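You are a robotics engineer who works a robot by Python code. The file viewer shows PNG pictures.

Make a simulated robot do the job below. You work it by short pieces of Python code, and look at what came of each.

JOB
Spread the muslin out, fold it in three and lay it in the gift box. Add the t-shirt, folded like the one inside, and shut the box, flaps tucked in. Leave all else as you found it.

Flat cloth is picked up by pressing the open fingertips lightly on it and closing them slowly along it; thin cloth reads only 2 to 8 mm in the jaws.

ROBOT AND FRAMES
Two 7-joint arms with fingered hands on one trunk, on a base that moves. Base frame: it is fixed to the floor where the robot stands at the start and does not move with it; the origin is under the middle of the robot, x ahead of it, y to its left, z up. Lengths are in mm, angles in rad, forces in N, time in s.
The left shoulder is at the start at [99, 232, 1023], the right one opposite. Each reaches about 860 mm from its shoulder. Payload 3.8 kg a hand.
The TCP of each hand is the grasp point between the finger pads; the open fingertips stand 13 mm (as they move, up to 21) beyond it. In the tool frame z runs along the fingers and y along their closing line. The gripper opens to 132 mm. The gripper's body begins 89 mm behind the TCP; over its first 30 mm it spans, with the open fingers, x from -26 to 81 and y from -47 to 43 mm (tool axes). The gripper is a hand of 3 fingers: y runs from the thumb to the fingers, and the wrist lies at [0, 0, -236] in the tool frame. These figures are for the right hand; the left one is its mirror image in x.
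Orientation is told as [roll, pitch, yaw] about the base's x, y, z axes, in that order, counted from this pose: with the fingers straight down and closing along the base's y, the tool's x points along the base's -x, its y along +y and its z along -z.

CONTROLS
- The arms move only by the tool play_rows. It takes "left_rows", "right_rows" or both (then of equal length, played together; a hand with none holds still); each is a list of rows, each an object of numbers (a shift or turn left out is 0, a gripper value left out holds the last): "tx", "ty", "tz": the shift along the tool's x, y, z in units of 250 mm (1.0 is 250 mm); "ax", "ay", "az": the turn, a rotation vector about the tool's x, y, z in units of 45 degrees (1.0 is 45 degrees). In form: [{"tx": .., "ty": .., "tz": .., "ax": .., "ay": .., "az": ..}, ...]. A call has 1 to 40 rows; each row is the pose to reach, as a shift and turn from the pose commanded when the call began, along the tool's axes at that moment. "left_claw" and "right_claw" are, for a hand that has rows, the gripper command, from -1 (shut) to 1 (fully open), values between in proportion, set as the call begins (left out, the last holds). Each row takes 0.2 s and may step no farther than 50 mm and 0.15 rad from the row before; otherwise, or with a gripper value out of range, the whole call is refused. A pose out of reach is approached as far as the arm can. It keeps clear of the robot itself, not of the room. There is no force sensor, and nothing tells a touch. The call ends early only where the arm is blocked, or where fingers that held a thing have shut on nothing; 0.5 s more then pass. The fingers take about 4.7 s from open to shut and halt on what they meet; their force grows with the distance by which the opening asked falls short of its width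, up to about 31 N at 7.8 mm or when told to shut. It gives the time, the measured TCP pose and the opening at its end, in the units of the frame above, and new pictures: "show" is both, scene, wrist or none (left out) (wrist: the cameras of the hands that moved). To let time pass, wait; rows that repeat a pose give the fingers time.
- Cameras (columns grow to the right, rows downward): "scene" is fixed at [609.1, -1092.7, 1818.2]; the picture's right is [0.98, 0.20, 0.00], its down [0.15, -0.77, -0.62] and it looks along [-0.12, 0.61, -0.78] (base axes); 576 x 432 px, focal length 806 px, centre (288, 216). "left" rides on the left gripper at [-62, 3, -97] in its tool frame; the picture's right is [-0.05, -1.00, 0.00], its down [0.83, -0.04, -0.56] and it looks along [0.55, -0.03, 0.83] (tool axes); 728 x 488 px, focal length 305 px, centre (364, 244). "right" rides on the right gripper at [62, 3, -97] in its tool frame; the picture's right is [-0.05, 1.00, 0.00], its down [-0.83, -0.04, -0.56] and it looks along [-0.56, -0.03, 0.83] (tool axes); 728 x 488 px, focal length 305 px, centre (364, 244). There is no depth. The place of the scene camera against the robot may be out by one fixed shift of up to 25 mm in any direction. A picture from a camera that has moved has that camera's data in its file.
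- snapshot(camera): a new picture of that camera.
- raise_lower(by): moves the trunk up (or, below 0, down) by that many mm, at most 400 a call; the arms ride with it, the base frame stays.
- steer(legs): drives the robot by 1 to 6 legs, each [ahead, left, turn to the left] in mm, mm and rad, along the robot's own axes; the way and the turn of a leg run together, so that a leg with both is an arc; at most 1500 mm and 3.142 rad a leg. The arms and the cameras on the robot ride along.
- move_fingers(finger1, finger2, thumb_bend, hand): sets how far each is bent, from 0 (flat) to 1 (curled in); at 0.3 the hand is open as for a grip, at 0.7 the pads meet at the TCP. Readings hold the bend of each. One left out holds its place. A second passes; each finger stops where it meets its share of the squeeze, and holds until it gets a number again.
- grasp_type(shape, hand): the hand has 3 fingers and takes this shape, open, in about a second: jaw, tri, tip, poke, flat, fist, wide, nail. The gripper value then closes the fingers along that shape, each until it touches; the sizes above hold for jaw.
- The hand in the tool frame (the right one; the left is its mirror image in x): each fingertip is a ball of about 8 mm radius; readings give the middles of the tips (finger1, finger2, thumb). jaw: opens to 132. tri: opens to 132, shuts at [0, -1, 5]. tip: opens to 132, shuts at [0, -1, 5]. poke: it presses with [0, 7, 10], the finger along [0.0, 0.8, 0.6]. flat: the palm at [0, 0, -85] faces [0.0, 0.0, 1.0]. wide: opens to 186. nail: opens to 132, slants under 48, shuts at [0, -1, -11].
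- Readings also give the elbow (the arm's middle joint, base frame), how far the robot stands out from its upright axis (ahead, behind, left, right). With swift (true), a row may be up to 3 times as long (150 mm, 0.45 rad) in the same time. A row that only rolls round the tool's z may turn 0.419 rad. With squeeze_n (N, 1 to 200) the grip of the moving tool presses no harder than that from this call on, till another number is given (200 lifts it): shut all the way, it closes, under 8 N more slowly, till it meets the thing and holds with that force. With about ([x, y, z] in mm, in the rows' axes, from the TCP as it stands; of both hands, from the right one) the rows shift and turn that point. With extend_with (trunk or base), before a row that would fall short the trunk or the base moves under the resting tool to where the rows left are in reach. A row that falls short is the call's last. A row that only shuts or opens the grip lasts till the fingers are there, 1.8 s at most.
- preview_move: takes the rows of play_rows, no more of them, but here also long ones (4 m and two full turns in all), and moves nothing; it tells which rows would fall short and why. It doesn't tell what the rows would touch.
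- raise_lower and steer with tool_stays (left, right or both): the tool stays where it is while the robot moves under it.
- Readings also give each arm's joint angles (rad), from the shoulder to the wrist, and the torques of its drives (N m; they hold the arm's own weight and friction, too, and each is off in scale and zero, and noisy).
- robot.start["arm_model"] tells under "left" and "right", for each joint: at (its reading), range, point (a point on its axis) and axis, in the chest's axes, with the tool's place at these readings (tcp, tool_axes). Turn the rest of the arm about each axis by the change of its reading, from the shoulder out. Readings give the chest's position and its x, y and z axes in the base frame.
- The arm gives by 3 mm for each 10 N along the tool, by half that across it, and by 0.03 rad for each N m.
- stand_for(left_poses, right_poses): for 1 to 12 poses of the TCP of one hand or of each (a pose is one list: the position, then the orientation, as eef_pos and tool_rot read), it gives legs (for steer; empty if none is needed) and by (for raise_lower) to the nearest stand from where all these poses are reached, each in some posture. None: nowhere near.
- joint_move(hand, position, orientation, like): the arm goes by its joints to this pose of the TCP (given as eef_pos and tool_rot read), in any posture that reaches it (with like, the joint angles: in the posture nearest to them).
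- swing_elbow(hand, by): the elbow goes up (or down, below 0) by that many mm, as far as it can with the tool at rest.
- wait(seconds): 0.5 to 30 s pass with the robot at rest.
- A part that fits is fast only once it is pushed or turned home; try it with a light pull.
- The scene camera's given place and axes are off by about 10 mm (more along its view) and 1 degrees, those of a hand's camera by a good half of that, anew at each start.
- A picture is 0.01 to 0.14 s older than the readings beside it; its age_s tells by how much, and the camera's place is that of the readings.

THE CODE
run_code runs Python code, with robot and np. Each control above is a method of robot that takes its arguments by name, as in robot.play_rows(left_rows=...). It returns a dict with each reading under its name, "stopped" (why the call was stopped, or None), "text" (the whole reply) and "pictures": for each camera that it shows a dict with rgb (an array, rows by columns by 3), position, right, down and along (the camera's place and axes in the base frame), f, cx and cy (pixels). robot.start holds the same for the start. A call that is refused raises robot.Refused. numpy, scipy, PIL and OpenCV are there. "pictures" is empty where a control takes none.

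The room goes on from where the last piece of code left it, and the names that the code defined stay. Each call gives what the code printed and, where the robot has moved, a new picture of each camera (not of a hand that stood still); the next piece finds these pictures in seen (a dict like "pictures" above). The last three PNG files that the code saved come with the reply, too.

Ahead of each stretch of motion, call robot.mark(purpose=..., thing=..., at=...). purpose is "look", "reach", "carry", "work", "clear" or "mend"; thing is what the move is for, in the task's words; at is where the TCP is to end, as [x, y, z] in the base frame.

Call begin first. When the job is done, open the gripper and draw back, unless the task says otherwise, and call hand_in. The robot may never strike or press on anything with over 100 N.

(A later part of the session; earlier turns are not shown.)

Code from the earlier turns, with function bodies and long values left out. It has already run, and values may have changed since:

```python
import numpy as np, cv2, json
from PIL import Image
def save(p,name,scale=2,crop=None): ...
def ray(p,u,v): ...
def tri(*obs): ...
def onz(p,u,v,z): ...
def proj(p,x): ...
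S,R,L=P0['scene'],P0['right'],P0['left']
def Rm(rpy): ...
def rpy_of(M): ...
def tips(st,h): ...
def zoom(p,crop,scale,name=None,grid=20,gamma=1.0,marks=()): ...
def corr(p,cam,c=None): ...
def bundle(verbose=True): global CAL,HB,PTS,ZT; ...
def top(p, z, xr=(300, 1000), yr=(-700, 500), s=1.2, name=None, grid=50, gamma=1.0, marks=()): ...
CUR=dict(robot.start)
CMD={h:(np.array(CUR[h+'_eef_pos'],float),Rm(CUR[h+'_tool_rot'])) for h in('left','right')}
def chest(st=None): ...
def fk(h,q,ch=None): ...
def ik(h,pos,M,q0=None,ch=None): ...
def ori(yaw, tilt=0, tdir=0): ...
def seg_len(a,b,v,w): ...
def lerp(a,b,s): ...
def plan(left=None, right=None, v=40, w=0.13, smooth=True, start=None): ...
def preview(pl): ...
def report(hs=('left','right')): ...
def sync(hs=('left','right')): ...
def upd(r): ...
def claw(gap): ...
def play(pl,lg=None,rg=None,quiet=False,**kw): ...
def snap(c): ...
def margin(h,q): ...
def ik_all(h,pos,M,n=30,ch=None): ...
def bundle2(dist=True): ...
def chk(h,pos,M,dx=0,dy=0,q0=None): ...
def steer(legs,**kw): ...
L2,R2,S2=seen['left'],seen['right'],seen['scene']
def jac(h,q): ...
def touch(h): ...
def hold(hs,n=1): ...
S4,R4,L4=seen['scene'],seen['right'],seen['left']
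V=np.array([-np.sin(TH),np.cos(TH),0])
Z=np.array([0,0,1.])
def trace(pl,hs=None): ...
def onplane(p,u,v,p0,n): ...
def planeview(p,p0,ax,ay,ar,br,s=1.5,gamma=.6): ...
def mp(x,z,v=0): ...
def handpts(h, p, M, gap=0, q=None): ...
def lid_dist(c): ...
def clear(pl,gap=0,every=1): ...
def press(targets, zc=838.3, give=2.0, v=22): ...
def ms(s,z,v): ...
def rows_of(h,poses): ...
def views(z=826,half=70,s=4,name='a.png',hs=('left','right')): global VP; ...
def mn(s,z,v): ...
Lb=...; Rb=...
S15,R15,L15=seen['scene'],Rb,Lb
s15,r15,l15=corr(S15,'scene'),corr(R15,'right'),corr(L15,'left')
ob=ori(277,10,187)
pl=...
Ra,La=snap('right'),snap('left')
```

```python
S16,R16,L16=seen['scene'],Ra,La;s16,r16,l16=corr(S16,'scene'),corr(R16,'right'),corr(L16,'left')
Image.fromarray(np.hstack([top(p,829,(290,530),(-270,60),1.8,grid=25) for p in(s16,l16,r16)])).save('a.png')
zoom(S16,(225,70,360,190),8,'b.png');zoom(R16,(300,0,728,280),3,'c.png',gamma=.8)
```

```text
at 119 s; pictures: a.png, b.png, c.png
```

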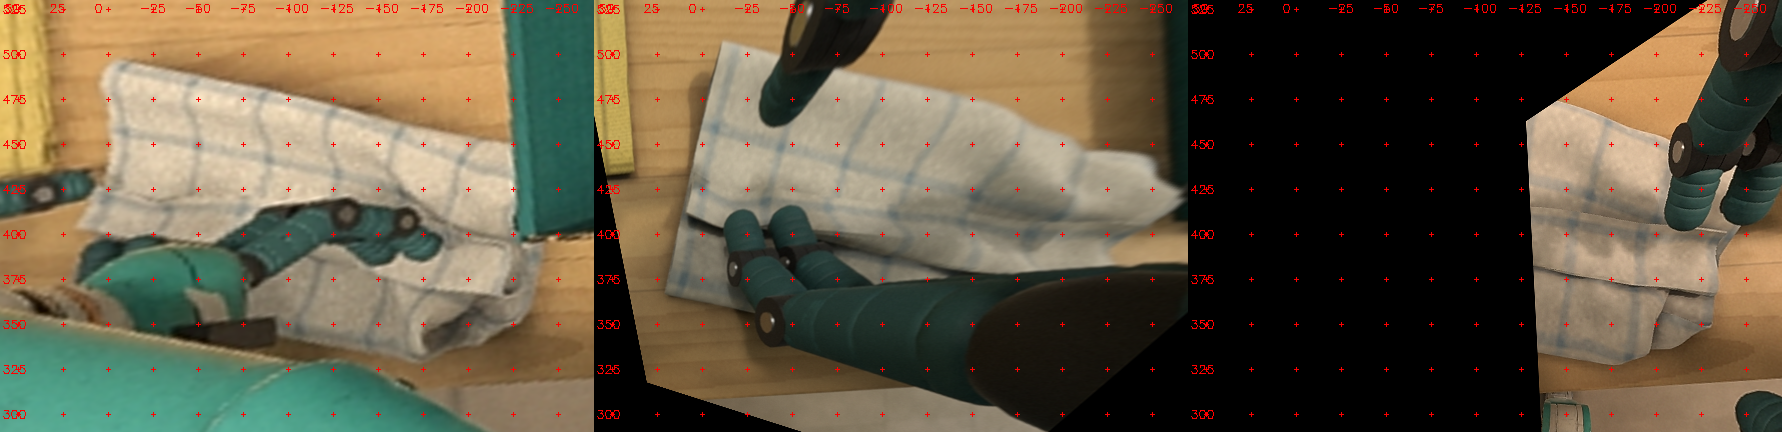

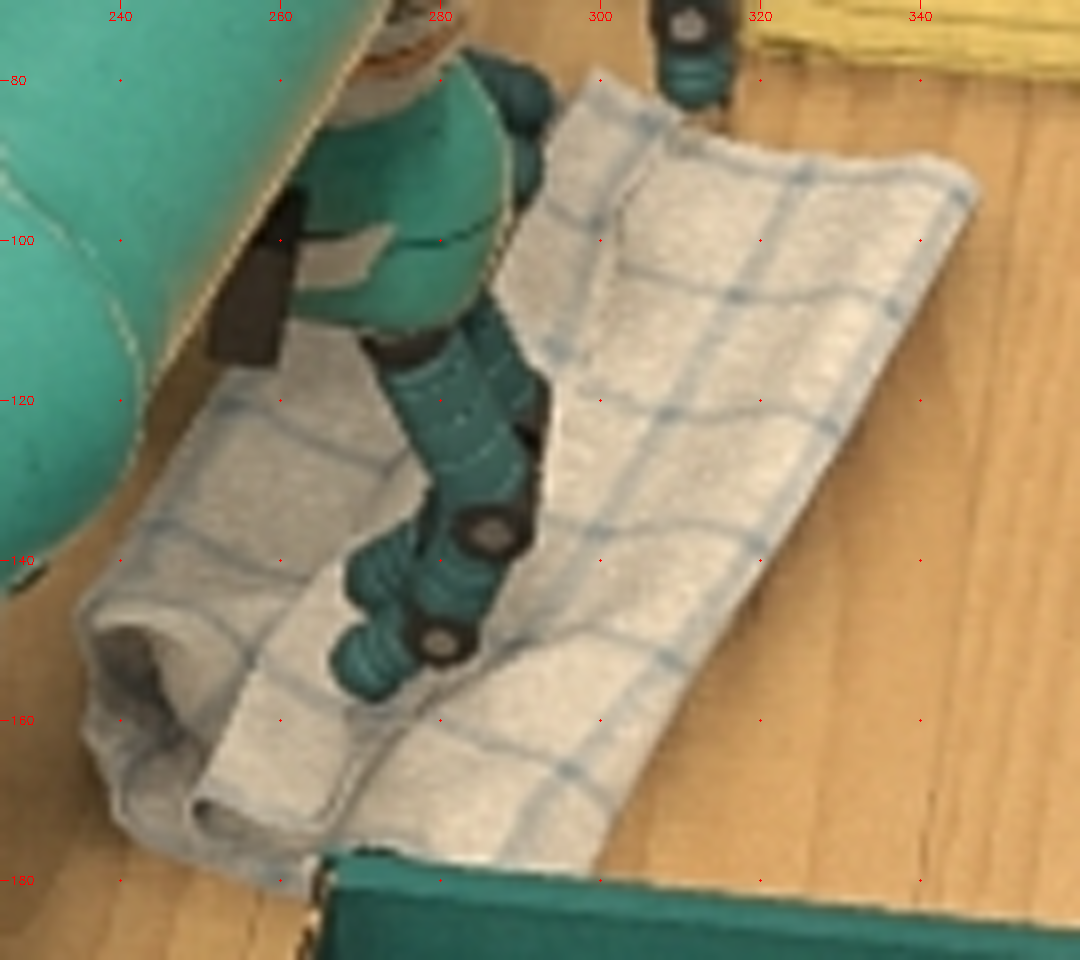

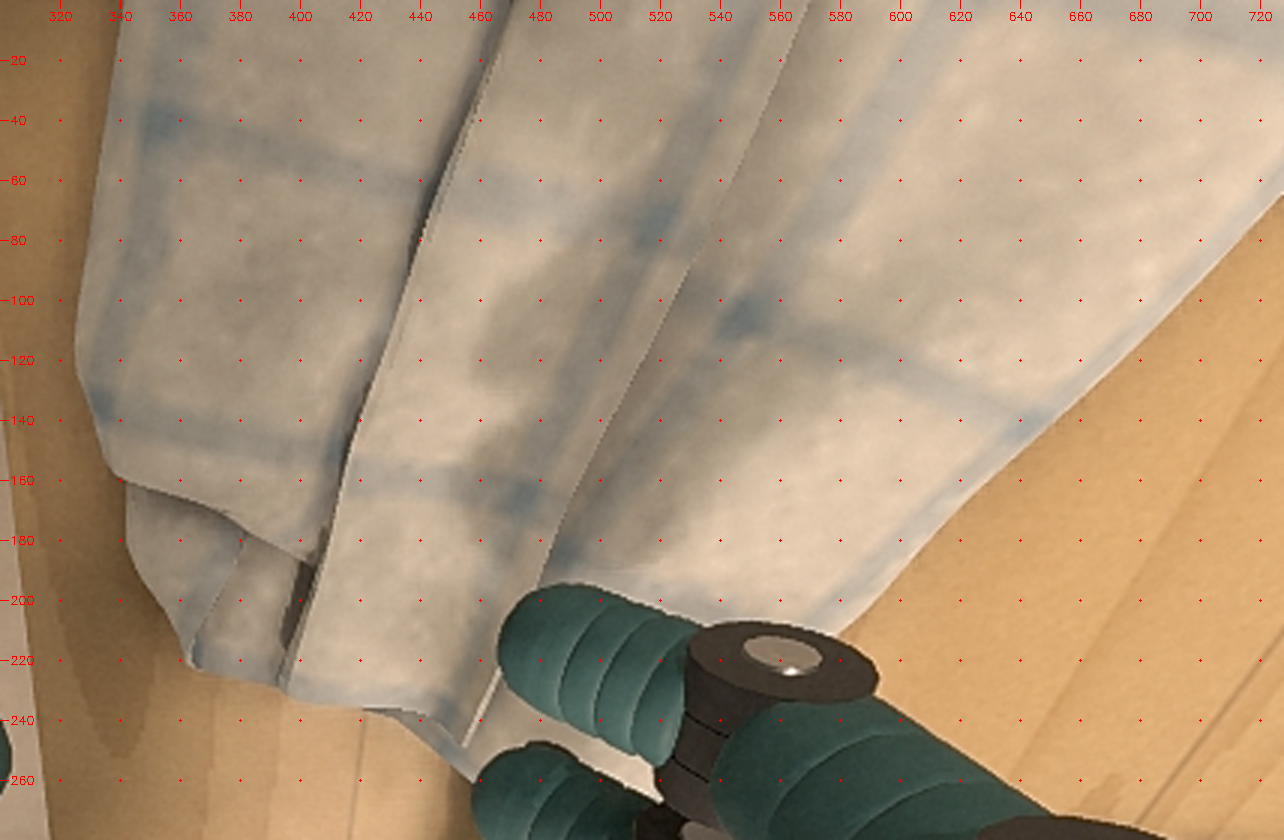

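```python
gl=np.array([477,-37,0.]);gr=np.array([440,-203,0.])
robot.mark(purpose='reach',thing='muslin',at=[440,-203,838])
pl=plan(left=[([425,-24,885],ori(92,16,7)),(gl+882*Z,ori(78))],right=[([400,-206,890],ori(268,5,187)),(gr+882*Z,ori(258))],v=30,w=.12)
preview(pl);play(pl,lg=34,rg=34);views(832)
```

```text
{'left': 6, 'right': 6} every row is in reach
left fingertips at the last pose, as now bent (base frame): [[456.0, -21.0, 878.0], [451.0, -45.0, 878.0], [498.0, -42.0, 879.0]]
right fingertips at the last pose, as now bent (base frame): [[479.0, -199.0, 878.0], [473.0, -223.0, 878.0], [402.0, -195.0, 879.0]]
left [475.4 -37.8 883.4] d [-1.6 -0.8  1.4] rot [ 0.3  0.2 78. ] dr [-0.1  0.3 -0. ] gap 33.8 bend [0.6, 0.6, 0.6] q [ 1.94  0.76 -1.44  1.71 -1.48  1.42  1.14] elb [385.0, 244.0, 1160.1]
right [ 439.6 -203.1  882.9] d [-0.4 -0.1  0.9] rot [   0.1    0.3 -102.2] dr [ 0.3 -0.2 -0.2] gap 34.7 bend [0.6, 0.6, 0.6] q [ 1.76  1.08 -1.3   2.02 -1.55  1.49 -1.59] elb [340.8, -485.0, 1141.9]
at 120 s; pictures: scene, right, left, a.png
```

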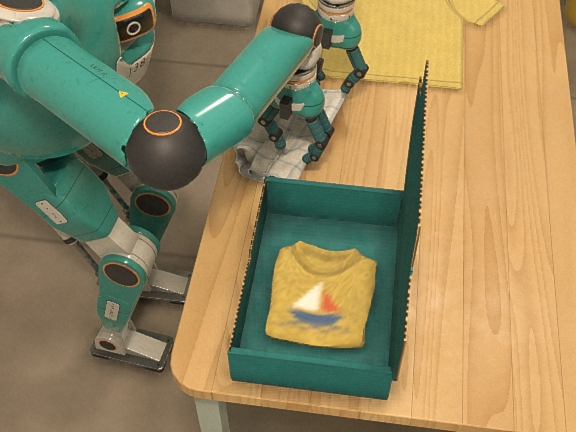

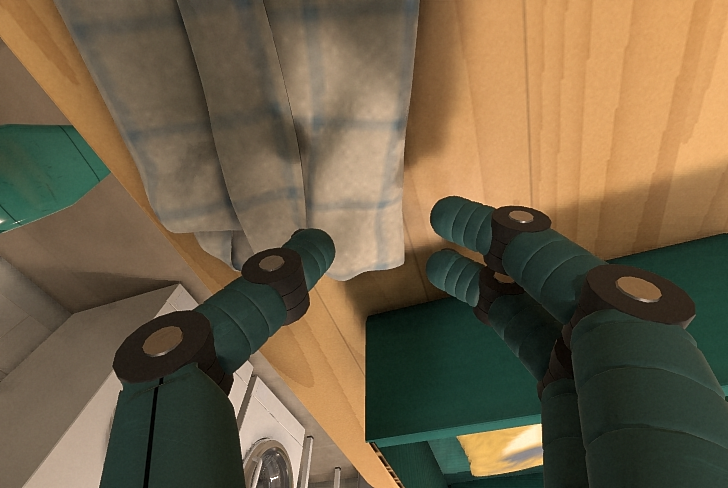

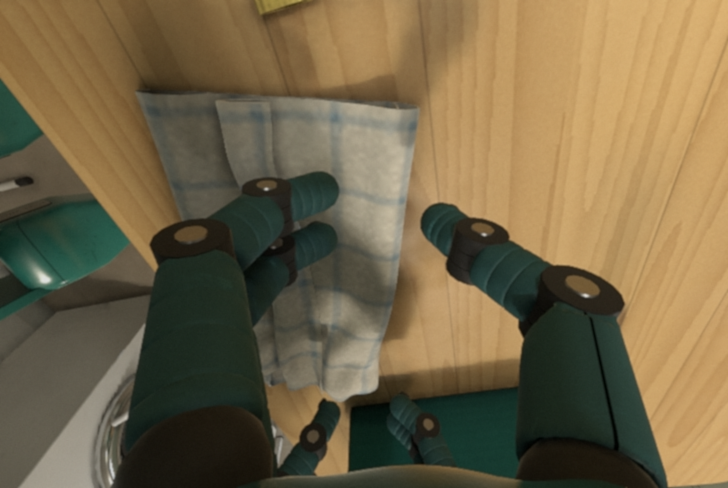

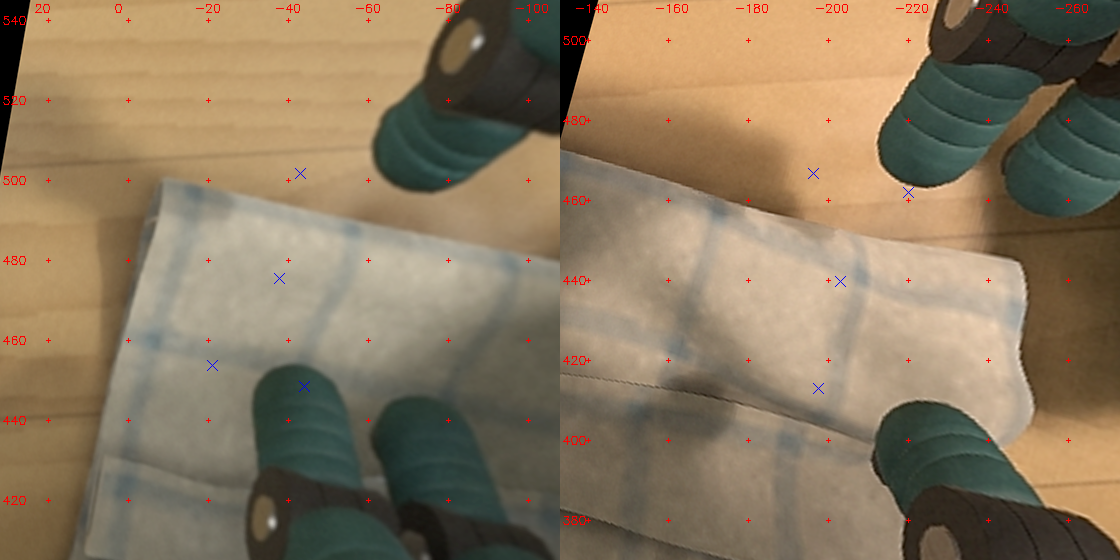

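```python
gl=np.array([477,-38,0.]);gr=np.array([446,-191,0.])
play(plan(left=[(gl+850*Z,None),(gl+836*Z,None)],right=[(gr+850*Z,None),(gr+838.5*Z,None)],v=[18,7]),rg=30)
touch('left');touch('right')
La,Ra=snap('left'),snap('right')
Image.fromarray(np.hstack([La['rgb'],Ra['rgb']])).save('a.png')
```

```text
left [474.7 -38.3 837.1] d [-2.3 -0.3  1.1] rot [ 0.2  0.  78. ] dr [ 0.   0.2 -0. ] gap 33.8 bend [0.6, 0.6, 0.6] q [ 1.88  0.73 -1.51  1.69 -1.55  1.35  1.15] elb [387.0, 239.8, 1139.0]
right [ 445.8 -191.2  839.9] d [-0.2 -0.2  1.4] rot [   0.     0.1 -102.1] dr [ 0.1 -0.  -0.1] gap 28.8 bend [0.61, 0.61, 0.61] q [ 1.69  1.   -1.34  1.96 -1.64  1.44 -1.59] elb [350.1, -471.8, 1118.0]
left z 837.1 dz 1.1 tips [[-11.8, 23.4, 4.9], [11.7, 25.1, 4.6], [-0.3, -26.7, 3.8]] tq [13.71, 1.85, 4.75, -0.49, -0.09, -0.16, 0.28] Jz [ 0.43  0.1   0.32 -0.01  0.    0.    0.  ]
right z 839.9 dz 1.4 tips [[12.5, 22.9, 5.8], [-12.7, 22.2, 6.2], [0.0, -23.8, 3.5]] tq [9.67, 3.97, 5.48, -0.21, 0.04, -0.13, -0.03] Jz [ 0.39  0.08  0.31  0.02 -0.   -0.   -0.  ]
at 122 s; pictures: scene, right, left, a.png
```

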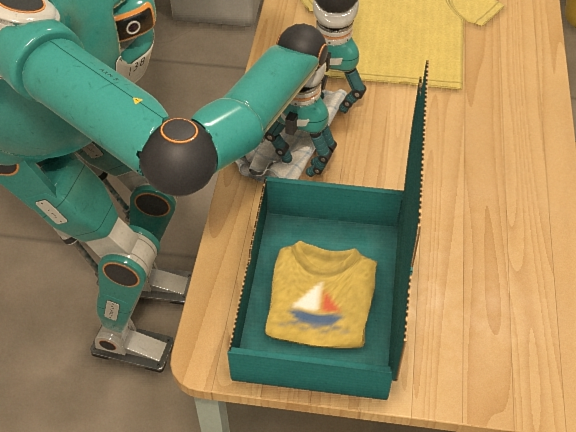

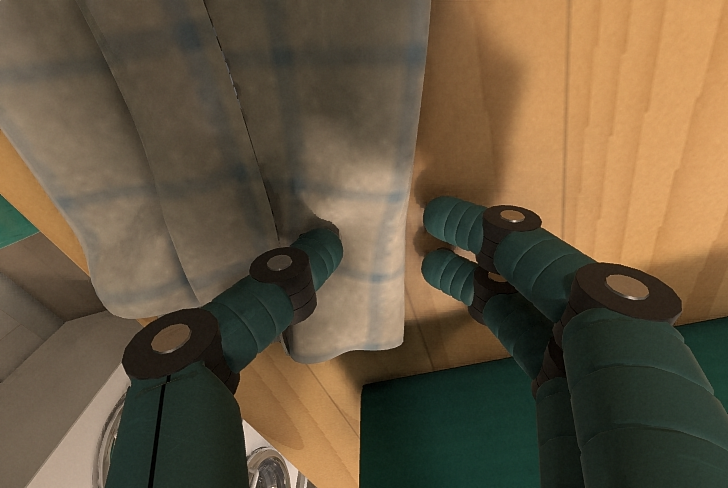

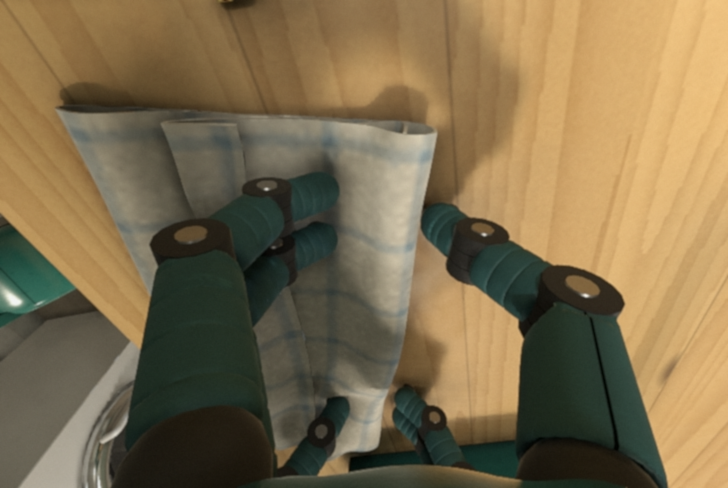

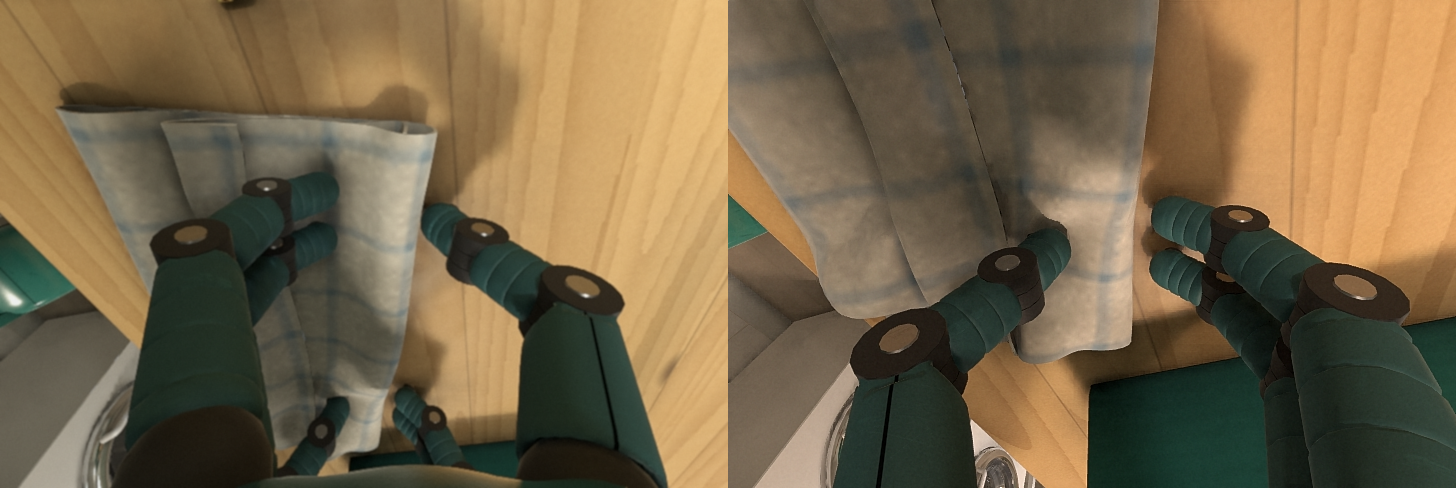

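```python
play(plan(left=[(gl+833*Z,None)],right=[(gr+835.3*Z,None)]),quiet=True);touch('left');touch('right')
play(hold(['left','right'],2),lg=0,rg=0)
print(CUR['left_fingertips'],CUR['right_fingertips'])
if max(CUR['left_bend']+CUR['right_bend'])<0.76:
    robot.mark(purpose='carry',thing='muslin',at=[430,-200,1000])
    d=np.linalg.norm(gl-gr);C=np.array([425,-118,0.]);print(d)
    pl=plan(left=[(gl+852*Z,None),(gl+910*Z+[-25,0,0],ori(82)),(C+V*d/2+1010*Z,ori(93.6))],right=[(gr+852*Z,None),(gr+910*Z+[-12,-2,0],ori(262)),(C-V*d/2+1010*Z,ori(273.6))],v=[12,22,25])
    play(pl)
```

```text
left z 836.3 dz 3.3 tips [[-11.8, 23.4, 4.9], [11.7, 25.1, 4.6], [-0.3, -26.7, 3.8]] tq [12.28, 1.3, 3.62, -0.77, -0.16, -0.42, 0.25] Jz [ 0.43  0.1   0.32 -0.01  0.    0.    0.  ]
right z 839.3 dz 4.0 tips [[12.5, 22.9, 5.8], [-12.7, 22.2, 6.2], [0.0, -22.7, 3.9]] tq [8.64, 3.13, 4.39, -0.34, -0.22, -0.3, -0.02] Jz [ 0.39  0.08  0.31  0.02  0.   -0.   -0.  ]
left [474.9 -40.  836.3] d [-2.1 -2.   3.3] rot [ 0.   0.1 77.9] dr [-0.1  0.  -0.1] gap 0.0 bend [0.71, 0.72, 0.71] q [ 1.88  0.72 -1.51  1.69 -1.55  1.34  1.16] elb [388.0, 239.1, 1138.0]
right [ 445.7 -190.5  839. ] d [-0.3  0.5  3.7] rot [   0.1    0.2 -102.1] dr [ 0.1 -0.1 -0.1] gap 2.8 bend [0.72, 0.73, 0.65] q [ 1.69  1.   -1.34  1.96 -1.64  1.43 -1.59] elb [350.0, -471.0, 1117.2]
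[[-11.8, 8.0, 4.4], [12.2, 3.4, 3.8], [0.6, -6.2, 3.4]] [[12.0, 1.6, 4.4], [-12.4, 0.3, 4.0], [0.4, -14.5, 2.6]]
156.1089363233252
left [ 418.   -40.7 1010.9] d [-2.1 -0.6  0.9] rot [ 0.   0.1 93.6] dr [-0.1 -0.   0. ] gap 0.0 bend [0.71, 0.72, 0.72] q [ 2.17  0.86 -1.34  1.87 -1.23  1.57  1.55] elb [365.2, 253.8, 1238.1]
right [ 429.1 -196.  1011.3] d [-0.8 -0.1  1.3] rot [  0.2   0.2 -86.5] dr [ 0.2 -0.2 -0.1] gap 2.8 bend [0.72, 0.73, 0.66] q [ 1.99  1.11 -1.17  1.99 -1.28  1.68 -1.86] elb [334.8, -478.0, 1206.0]
at 127 s; pictures: scene, right, left
```

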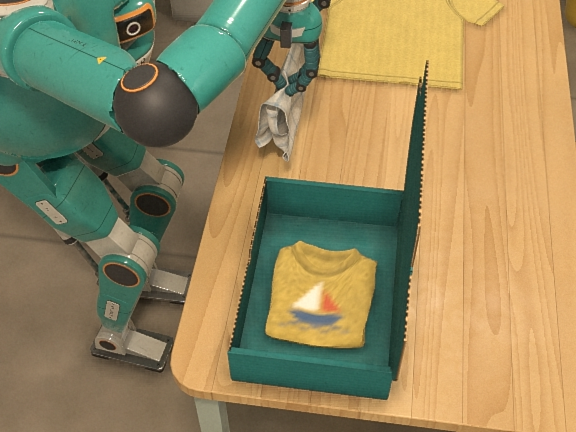

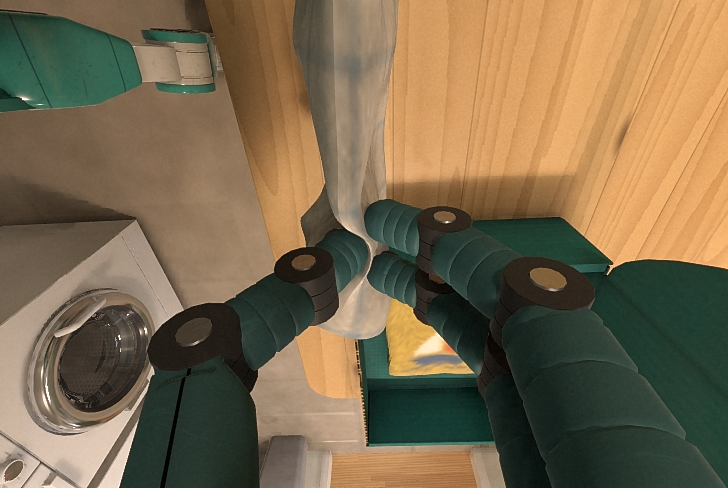

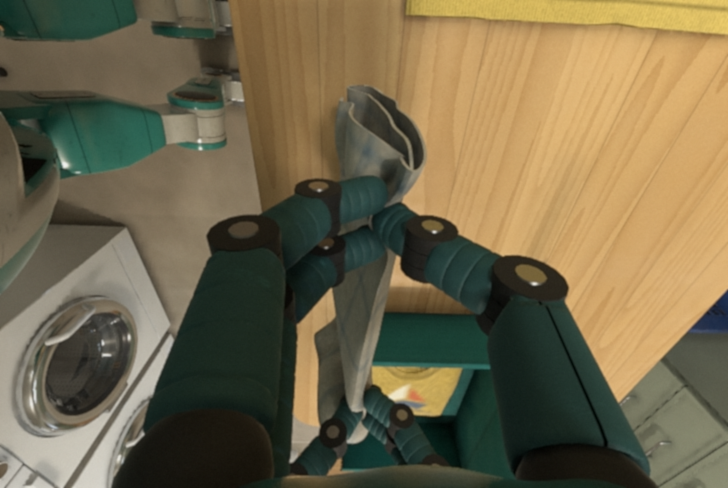

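```python
zoom(seen['scene'],(240,40,320,170),8,'a.png',grid=0);zoom(seen['left'],(300,70,450,450),3,'b.png',grid=0,gamma=.7);zoom(seen['right'],(270,0,420,350),3,'c.png',grid=0,gamma=.7)
```

```text
at 127 s; pictures: a.png, b.png, c.png
```

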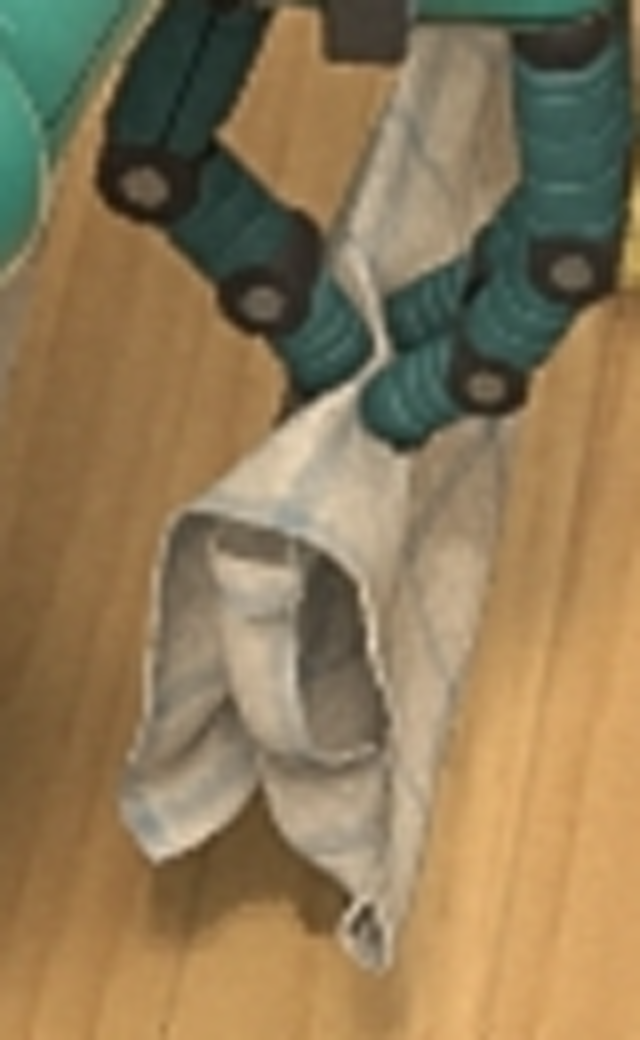

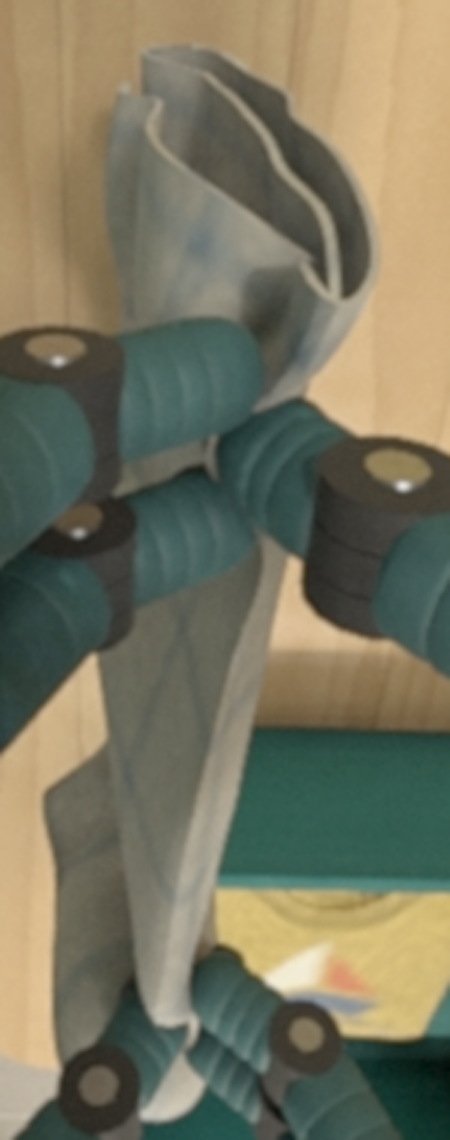

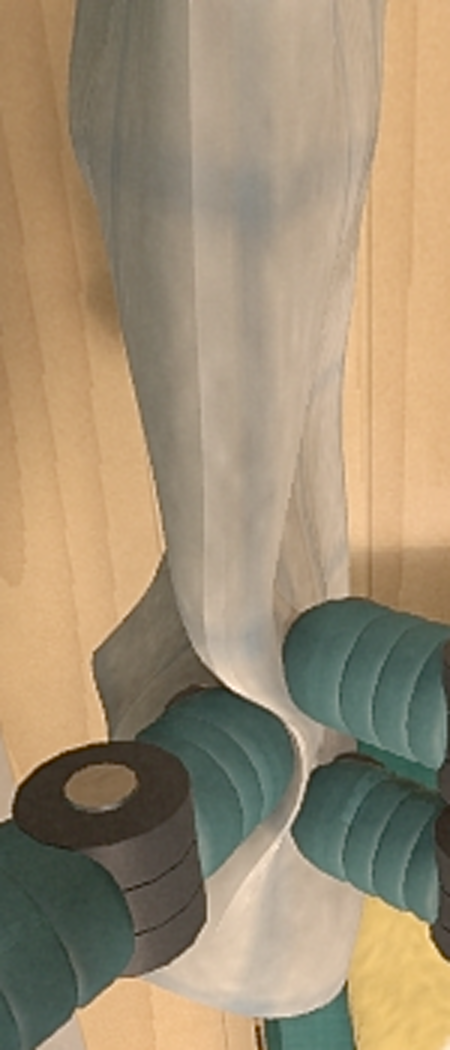

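```python
BA=np.radians(3.8);BU=np.array([np.cos(BA),np.sin(BA),0]);BV=np.array([-np.sin(BA),np.cos(BA),0]);BC=np.array([526.8,-436.4,0.])
def bx(u,v,z): return BC+u*BU+v*BV+z*Z
robot.mark(purpose='carry',thing='muslin',at=bx(50,-67,868).round().tolist())
pl=plan(left=[(bx(-55,89+160,1072),ori(93.8))],right=[(bx(-55,-67+160,1072),ori(273.8))],v=25)
pl=plan(left=[(CMD['left'][0]+[8,-10,62],None),(bx(-55,89+150,1075),ori(93.8))],right=[(CMD['right'][0]+[8,-10,62],None),(bx(-55,-67+150,1075),ori(273.8))],v=28)
r=preview(pl)
if 'every row is in reach' in r['text']:
    play(pl);steer([[9,-150,0]]);report()
    for h in CMD: print(h,(CMD[h][0]-BC)@BU,(CMD[h][0]-BC)@BV)
```

```text
{'left': 9, 'right': 9} every row is in reach
left fingertips at the last pose, as now bent (base frame): [[449.0, -190.0, 1072.0], [451.0, -214.0, 1072.0], [459.0, -202.0, 1073.0]]
right fingertips at the last pose, as now bent (base frame): [[466.0, -345.0, 1071.0], [467.0, -369.0, 1072.0], [451.0, -358.0, 1073.0]]
left [ 453.5 -202.7 1076.9] d [-2.6 -1.1  1.9] rot [ 0.   0.1 93.5] dr [-0.1 -0.  -0.3] gap 0.0 bend [0.71, 0.72, 0.72] q [ 2.36  0.33 -1.32  1.12 -1.19  1.7   1.39] elb [356.9, 75.9, 1262.0]
right [ 465.6 -357.5 1076.2] d [-0.8 -0.3  1.2] rot [ -0.1  -0.1 -86.6] dr [-0.1  0.1 -0.4] gap 2.8 bend [0.72, 0.73, 0.66] q [ 1.94  1.44 -1.07  1.78 -1.24  1.86 -2.34] elb [260.1, -553.0, 1218.8]
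base [11.8, -215.5, -0.002] chest [36.3, -218.6, 1120.0]
left [ 463.5 -351.6 1076.6] d [0. 0. 0.] rot [-0.1  0.2 93.5] dr [0. 0. 0.] gap 0.0 bend [0.71, 0.72, 0.72] q [ 2.36  0.33 -1.32  1.12 -1.19  1.7   1.39] elb [366.9, -72.0, 1262.0]
right [ 475.5 -506.1 1075.9] d [0. 0. 0.] rot [ -0.1  -0.2 -86.5] dr [0. 0. 0.] gap 2.8 bend [0.73, 0.73, 0.66] q [ 1.94  1.44 -1.07  1.78 -1.24  1.86 -2.34] elb [270.1, -700.9, 1219.1]
left -57.54080618896671 88.80870240648579
right -55.80650618126213 -66.14691124943592
at 134 s; pictures: scene, right, left
```

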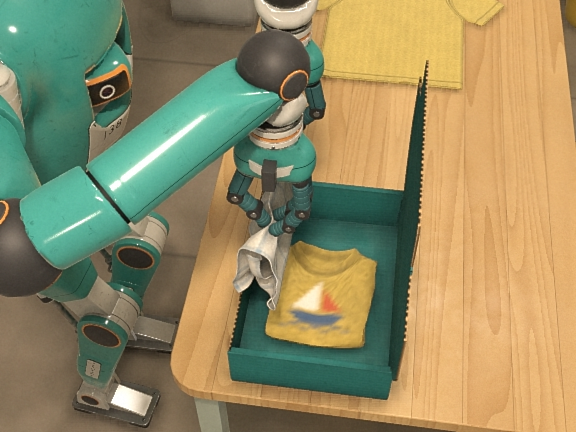

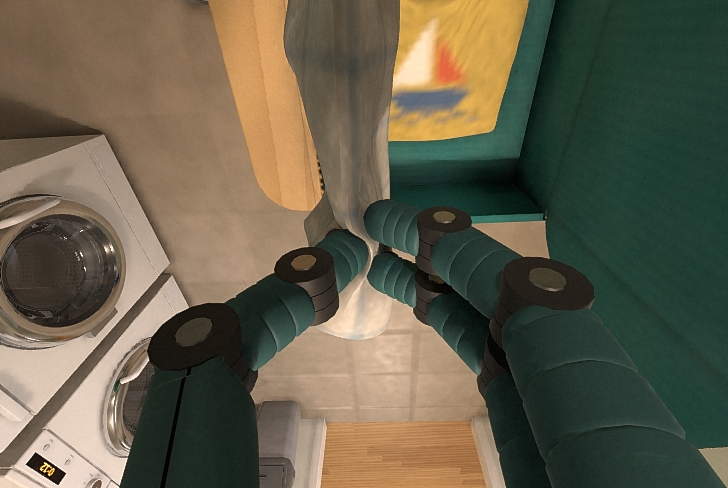

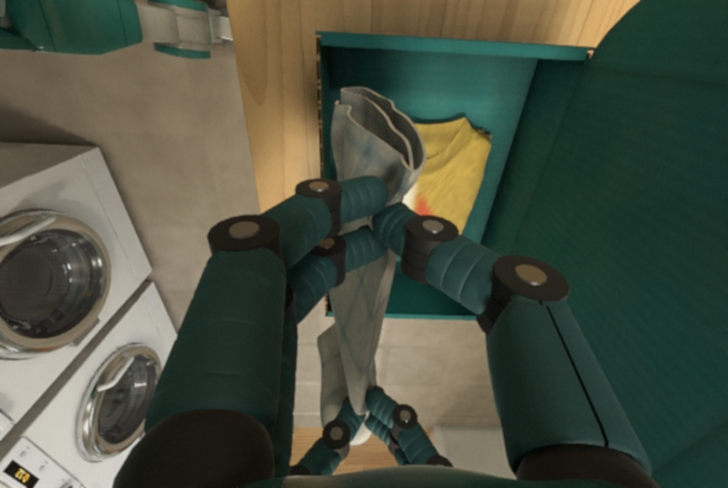

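```python
S17,R17,L17=seen['scene'],seen['right'],seen['left'];s17,r17,l17=corr(S17,'scene'),corr(R17,'right'),corr(L17,'left')
cs=[PTS[n] for n in('NLt','NRt','FLt','FRt')]
a=zoom(L17,(280,0,640,450),2,marks=[proj(l17,c) for c in cs],gamma=.7);b=zoom(R17,(260,0,620,450),2,marks=[proj(r17,c) for c in cs],gamma=.7)
Image.fromarray(np.hstack([a,b])).save('a.png');zoom(S17,(210,200,320,330),7,'b.png')
def tobox(p): return np.array([(p-BC)@BU,(p-BC)@BV,p[2]]).round(1)
for o in(((s17,234,285),(r17,303,224)),((s17,234,285),(l17,318,340)),((s17,240,291),(l17,321,420)),((s17,276,307),(l17,372,380))):
    p,e=tri(*o);print(tobox(p),e)
```

```text
[-104.4 -102.7  985.7] [1.9, 1.9]
[-102.8 -102.2  984.2] [0.0, 0.0]
[ -90.3 -144.5 1039.5] [5.5, 5.5]
[ -45.6 -139.1 1003.4] [2.0, 2.0]
at 134 s; pictures: a.png, b.png
```

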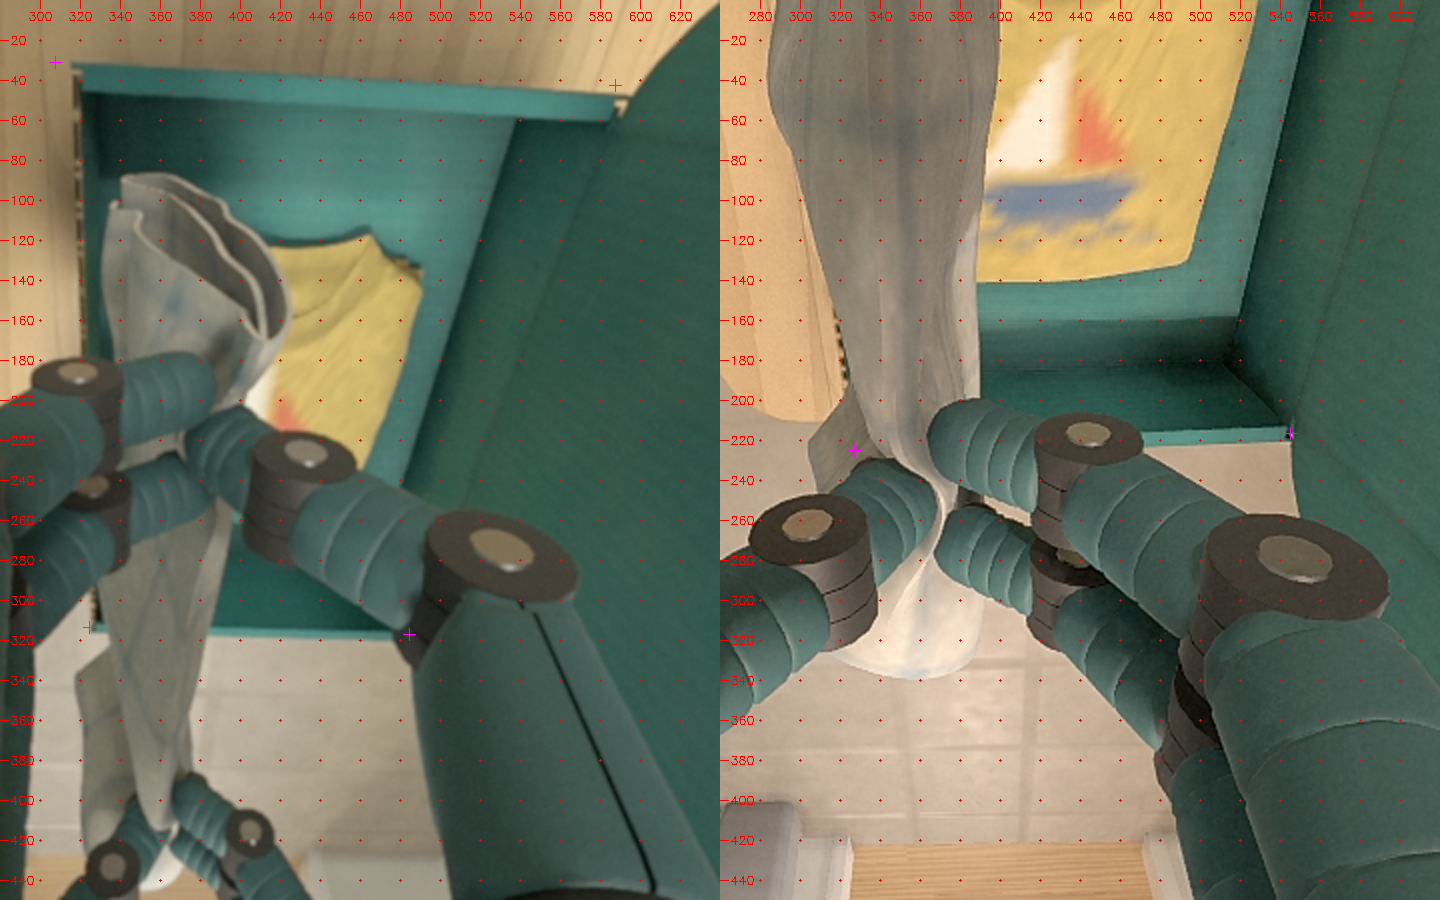

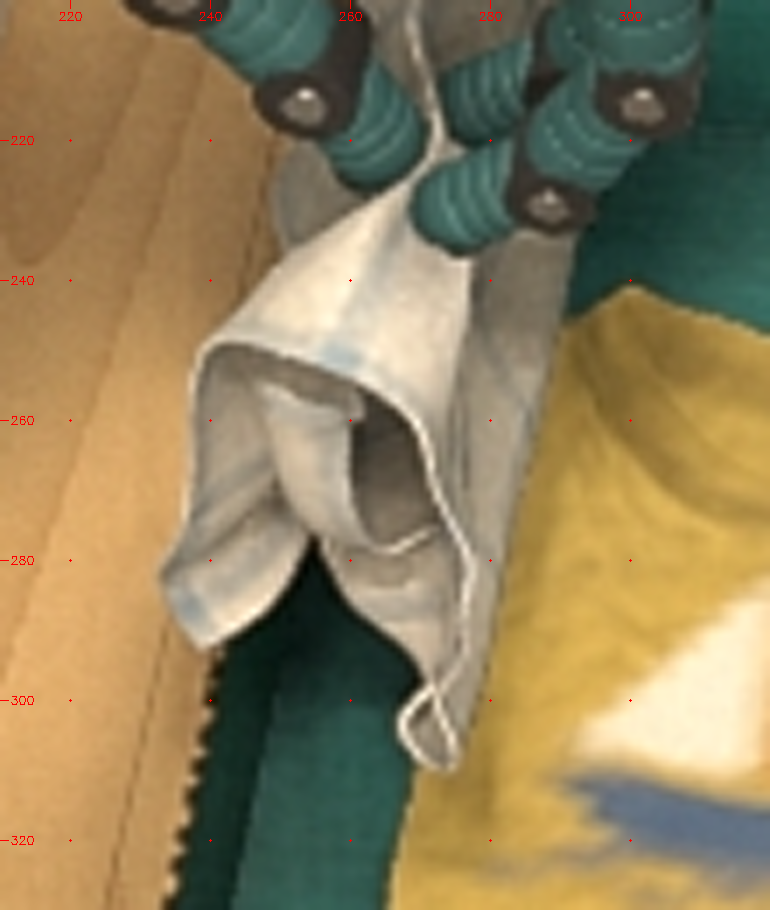

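```python
way=[(-33,1030,0),(-38,992,0),(-58,972,0),(-5,925,16),(40,880,26),(52,869,28)]
pl=plan(left=[(bx(u,89,z),ori(93.8,t,3.8)) for u,z,t in way],right=[(bx(u,-67,z),ori(273.8,t,3.8)) for u,z,t in way],v=[25,22,18,20,18,10])
r=preview(pl);clear(pl)
if 'every row is in reach' in r['text']:
    play(pl)
```

```text
{'left': 16, 'right': 16} every row is in reach
left fingertips at the last pose, as now bent (base frame): [[569.0, -332.0, 863.0], [573.0, -356.0, 864.0], [578.0, -343.0, 869.0]]
right fingertips at the last pose, as now bent (base frame): [[585.0, -487.0, 865.0], [586.0, -511.0, 866.0], [572.0, -500.0, 860.0]]
left lid clearance (np.float64(16.9), 15, 12) lowest non-tip 856 q end [ 2.13  0.25 -1.69  1.29 -1.82  1.23  1.66] err 0.0
right lid clearance (np.float64(17.0), 15, 7) lowest non-tip 856 q end [ 1.49  1.4  -1.22  1.95 -2.    1.08 -2.16] err 0.0
left [ 571.8 -344.2  868.6] d [-1.  -0.1 -0.4] rot [-27.7   0.   93.6] dr [-0.   0.3 -0.2] gap 0.0 bend [0.71, 0.72, 0.72] q [ 2.12  0.25 -1.69  1.29 -1.82  1.23  1.65] elb [389.9, -75.9, 1170.0]
right [ 582.9 -499.   870.3] d [-0.2  0.8  1.3] rot [ 28.1  -0.1 -86.2] dr [-0.1 -0.1 -0. ] gap 3.0 bend [0.72, 0.72, 0.66] q [ 1.48  1.4  -1.2   1.95 -2.    1.09 -2.16] elb [269.0, -719.0, 1132.0]
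at 140 s; pictures: scene, right, left
```

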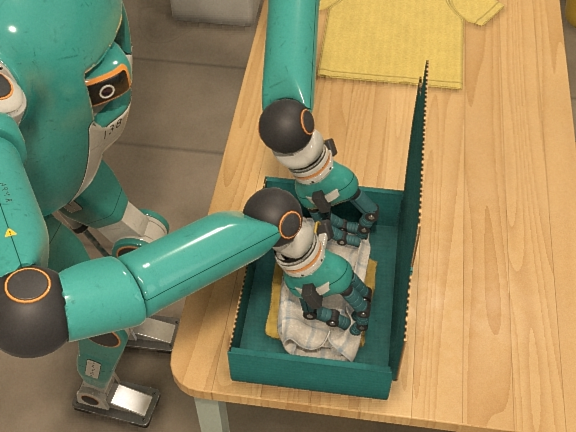

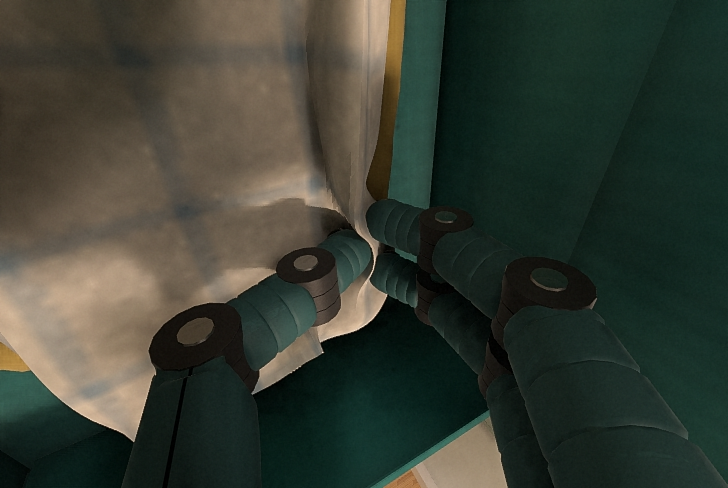

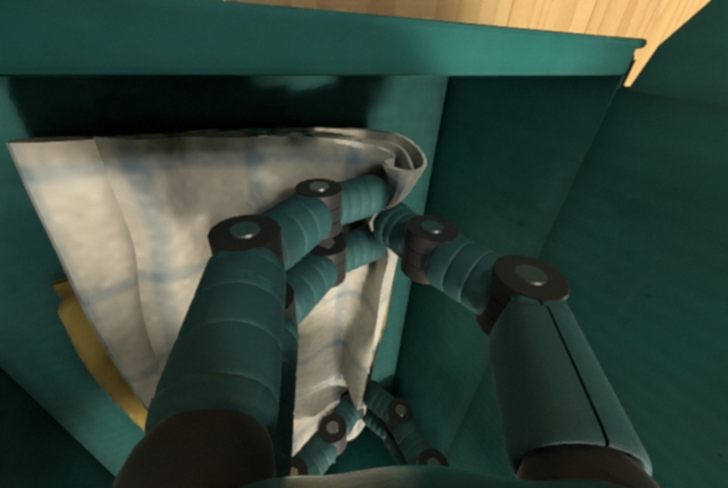

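```python
robot.mark(purpose='clear',thing='muslin',at=bx(-30,-50,1010).round().tolist())
play(hold(['left','right'],1),lg=22,rg=24,quiet=True)
way=[(50,895,24,0),(10,965,8,8),(-35,1010,0,25)]
pl=plan(left=[(bx(u,89+d,z),ori(93.8,t,3.8)) for u,z,t,d in way],right=[(bx(u,-67+d,z),ori(273.8,t,3.8)) for u,z,t,d in way],v=[15,35,35])
clear(pl,24);play(pl)
S18,R18,L18=snap('scene'),snap('right'),snap('left')
zoom(S18,(220,170,420,400),5,'a.png',grid=0)
```

```text
left lid clearance (np.float64(10.3), 1, 12) lowest non-tip 859 q end [ 2.24  0.4  -1.38  1.24 -1.27  1.6   1.4 ] err 0.0
right lid clearance (np.float64(10.4), 1, 7) lowest non-tip 859 q end [ 1.83  1.36 -1.1   1.81 -1.34  1.73 -2.3 ] err 0.0
left [ 483.8 -324.1 1010.3] d [-0.5  0.9  0.3] rot [-0.3  0.  93.6] dr [ 0.  -0.3 -0.2] gap 23.0 bend [0.63, 0.63, 0.63] q [ 2.24  0.4  -1.38  1.26 -1.27  1.6   1.4 ] elb [386.1, -40.9, 1229.0]
right [ 495.1 -480.5 1009.9] d [ 0.4  0.1 -0.1] rot [  0.1  -0.1 -85.9] dr [-0.1 -0.1  0.3] gap 24.6 bend [0.63, 0.63, 0.63] q [ 1.84  1.36 -1.12  1.81 -1.34  1.73 -2.31] elb [291.0, -692.9, 1192.9]
at 143 s; pictures: scene, right, left, a.png
```

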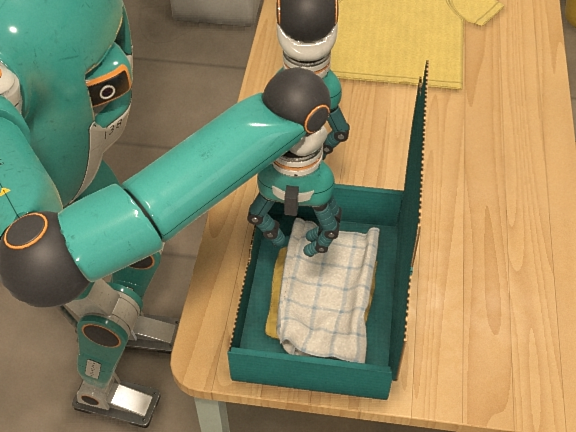

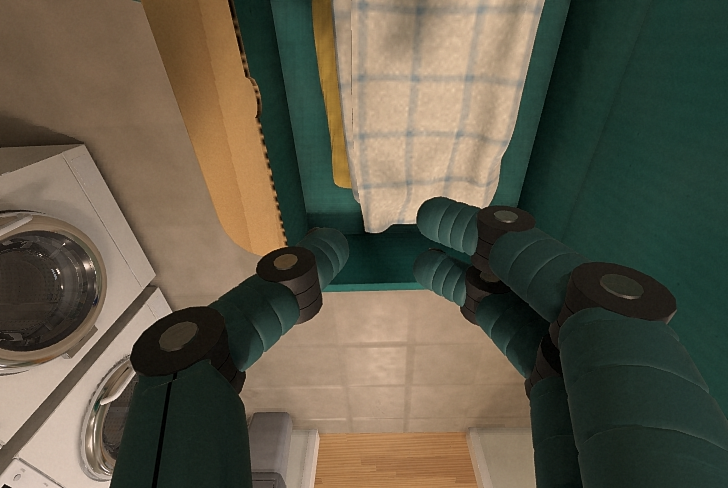

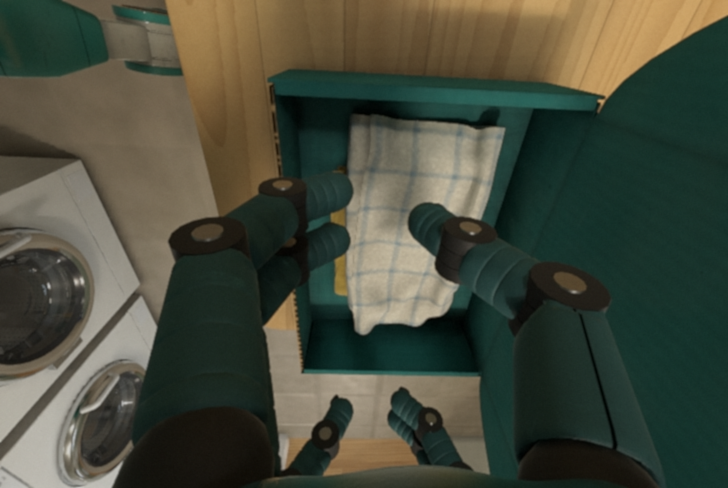

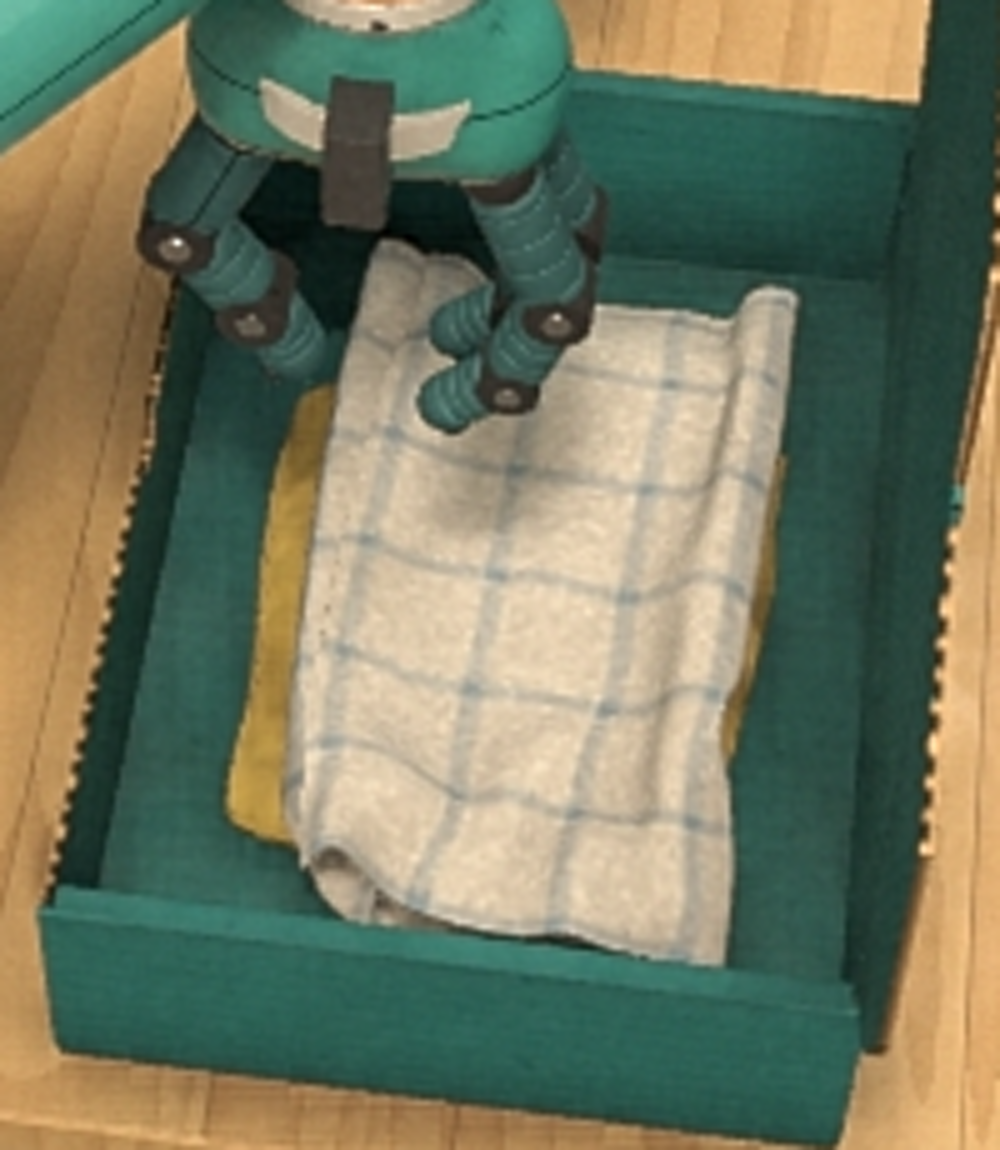

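```python
s18=corr(S18,'scene')
for uv in((132,97),(128,120),(112,155),(100,185),(95,205),(168,232),(166,250),(157,270)):
    print(uv,onplane(s18,*uv,np.array([0,-216,0.]),np.array([0,1,0.])),onplane(s18,*uv,np.array([0,-330,0.]),np.array([0,1,0.])))
a=top(corr(R2,'right'),836,(430,630),(-560,-320),3,grid=20,gamma=.8);b=top(corr(S,'scene'),836,(430,630),(-560,-320),3,grid=20,gamma=.8)
Image.fromarray(np.hstack([a,b])).save('a.png')
zoom(R2,(60,100,300,300),5,'b.png',gamma=.7,grid=0);zoom(R4,(0,0,220,200),5,'c.png',gamma=.7,grid=0)
```

```text
(132, 97) [ 180.7 -216.   955.2] [ 237.9 -330.  1070.7]
(128, 120) [ 165.2 -216.   901.5] [ 224.4 -330.  1024. ]
(112, 155) [ 120.7 -216.   808.2] [ 185.8 -330.   943. ]
(100, 185) [  81.6 -216.   719.5] [ 151.8 -330.   866. ]
(95, 205) [  59.3 -216.   656.5] [ 132.5 -330.   811.3]
(168, 232) [ 196.7 -216.   609.1] [ 251.8 -330.   770.1]
(166, 250) [ 184.9 -216.   547.5] [ 241.6 -330.   716.7]
(157, 270) [ 155.9 -216.   469.9] [ 216.3 -330.   649.2]
at 143 s; pictures: a.png, b.png, c.png
```

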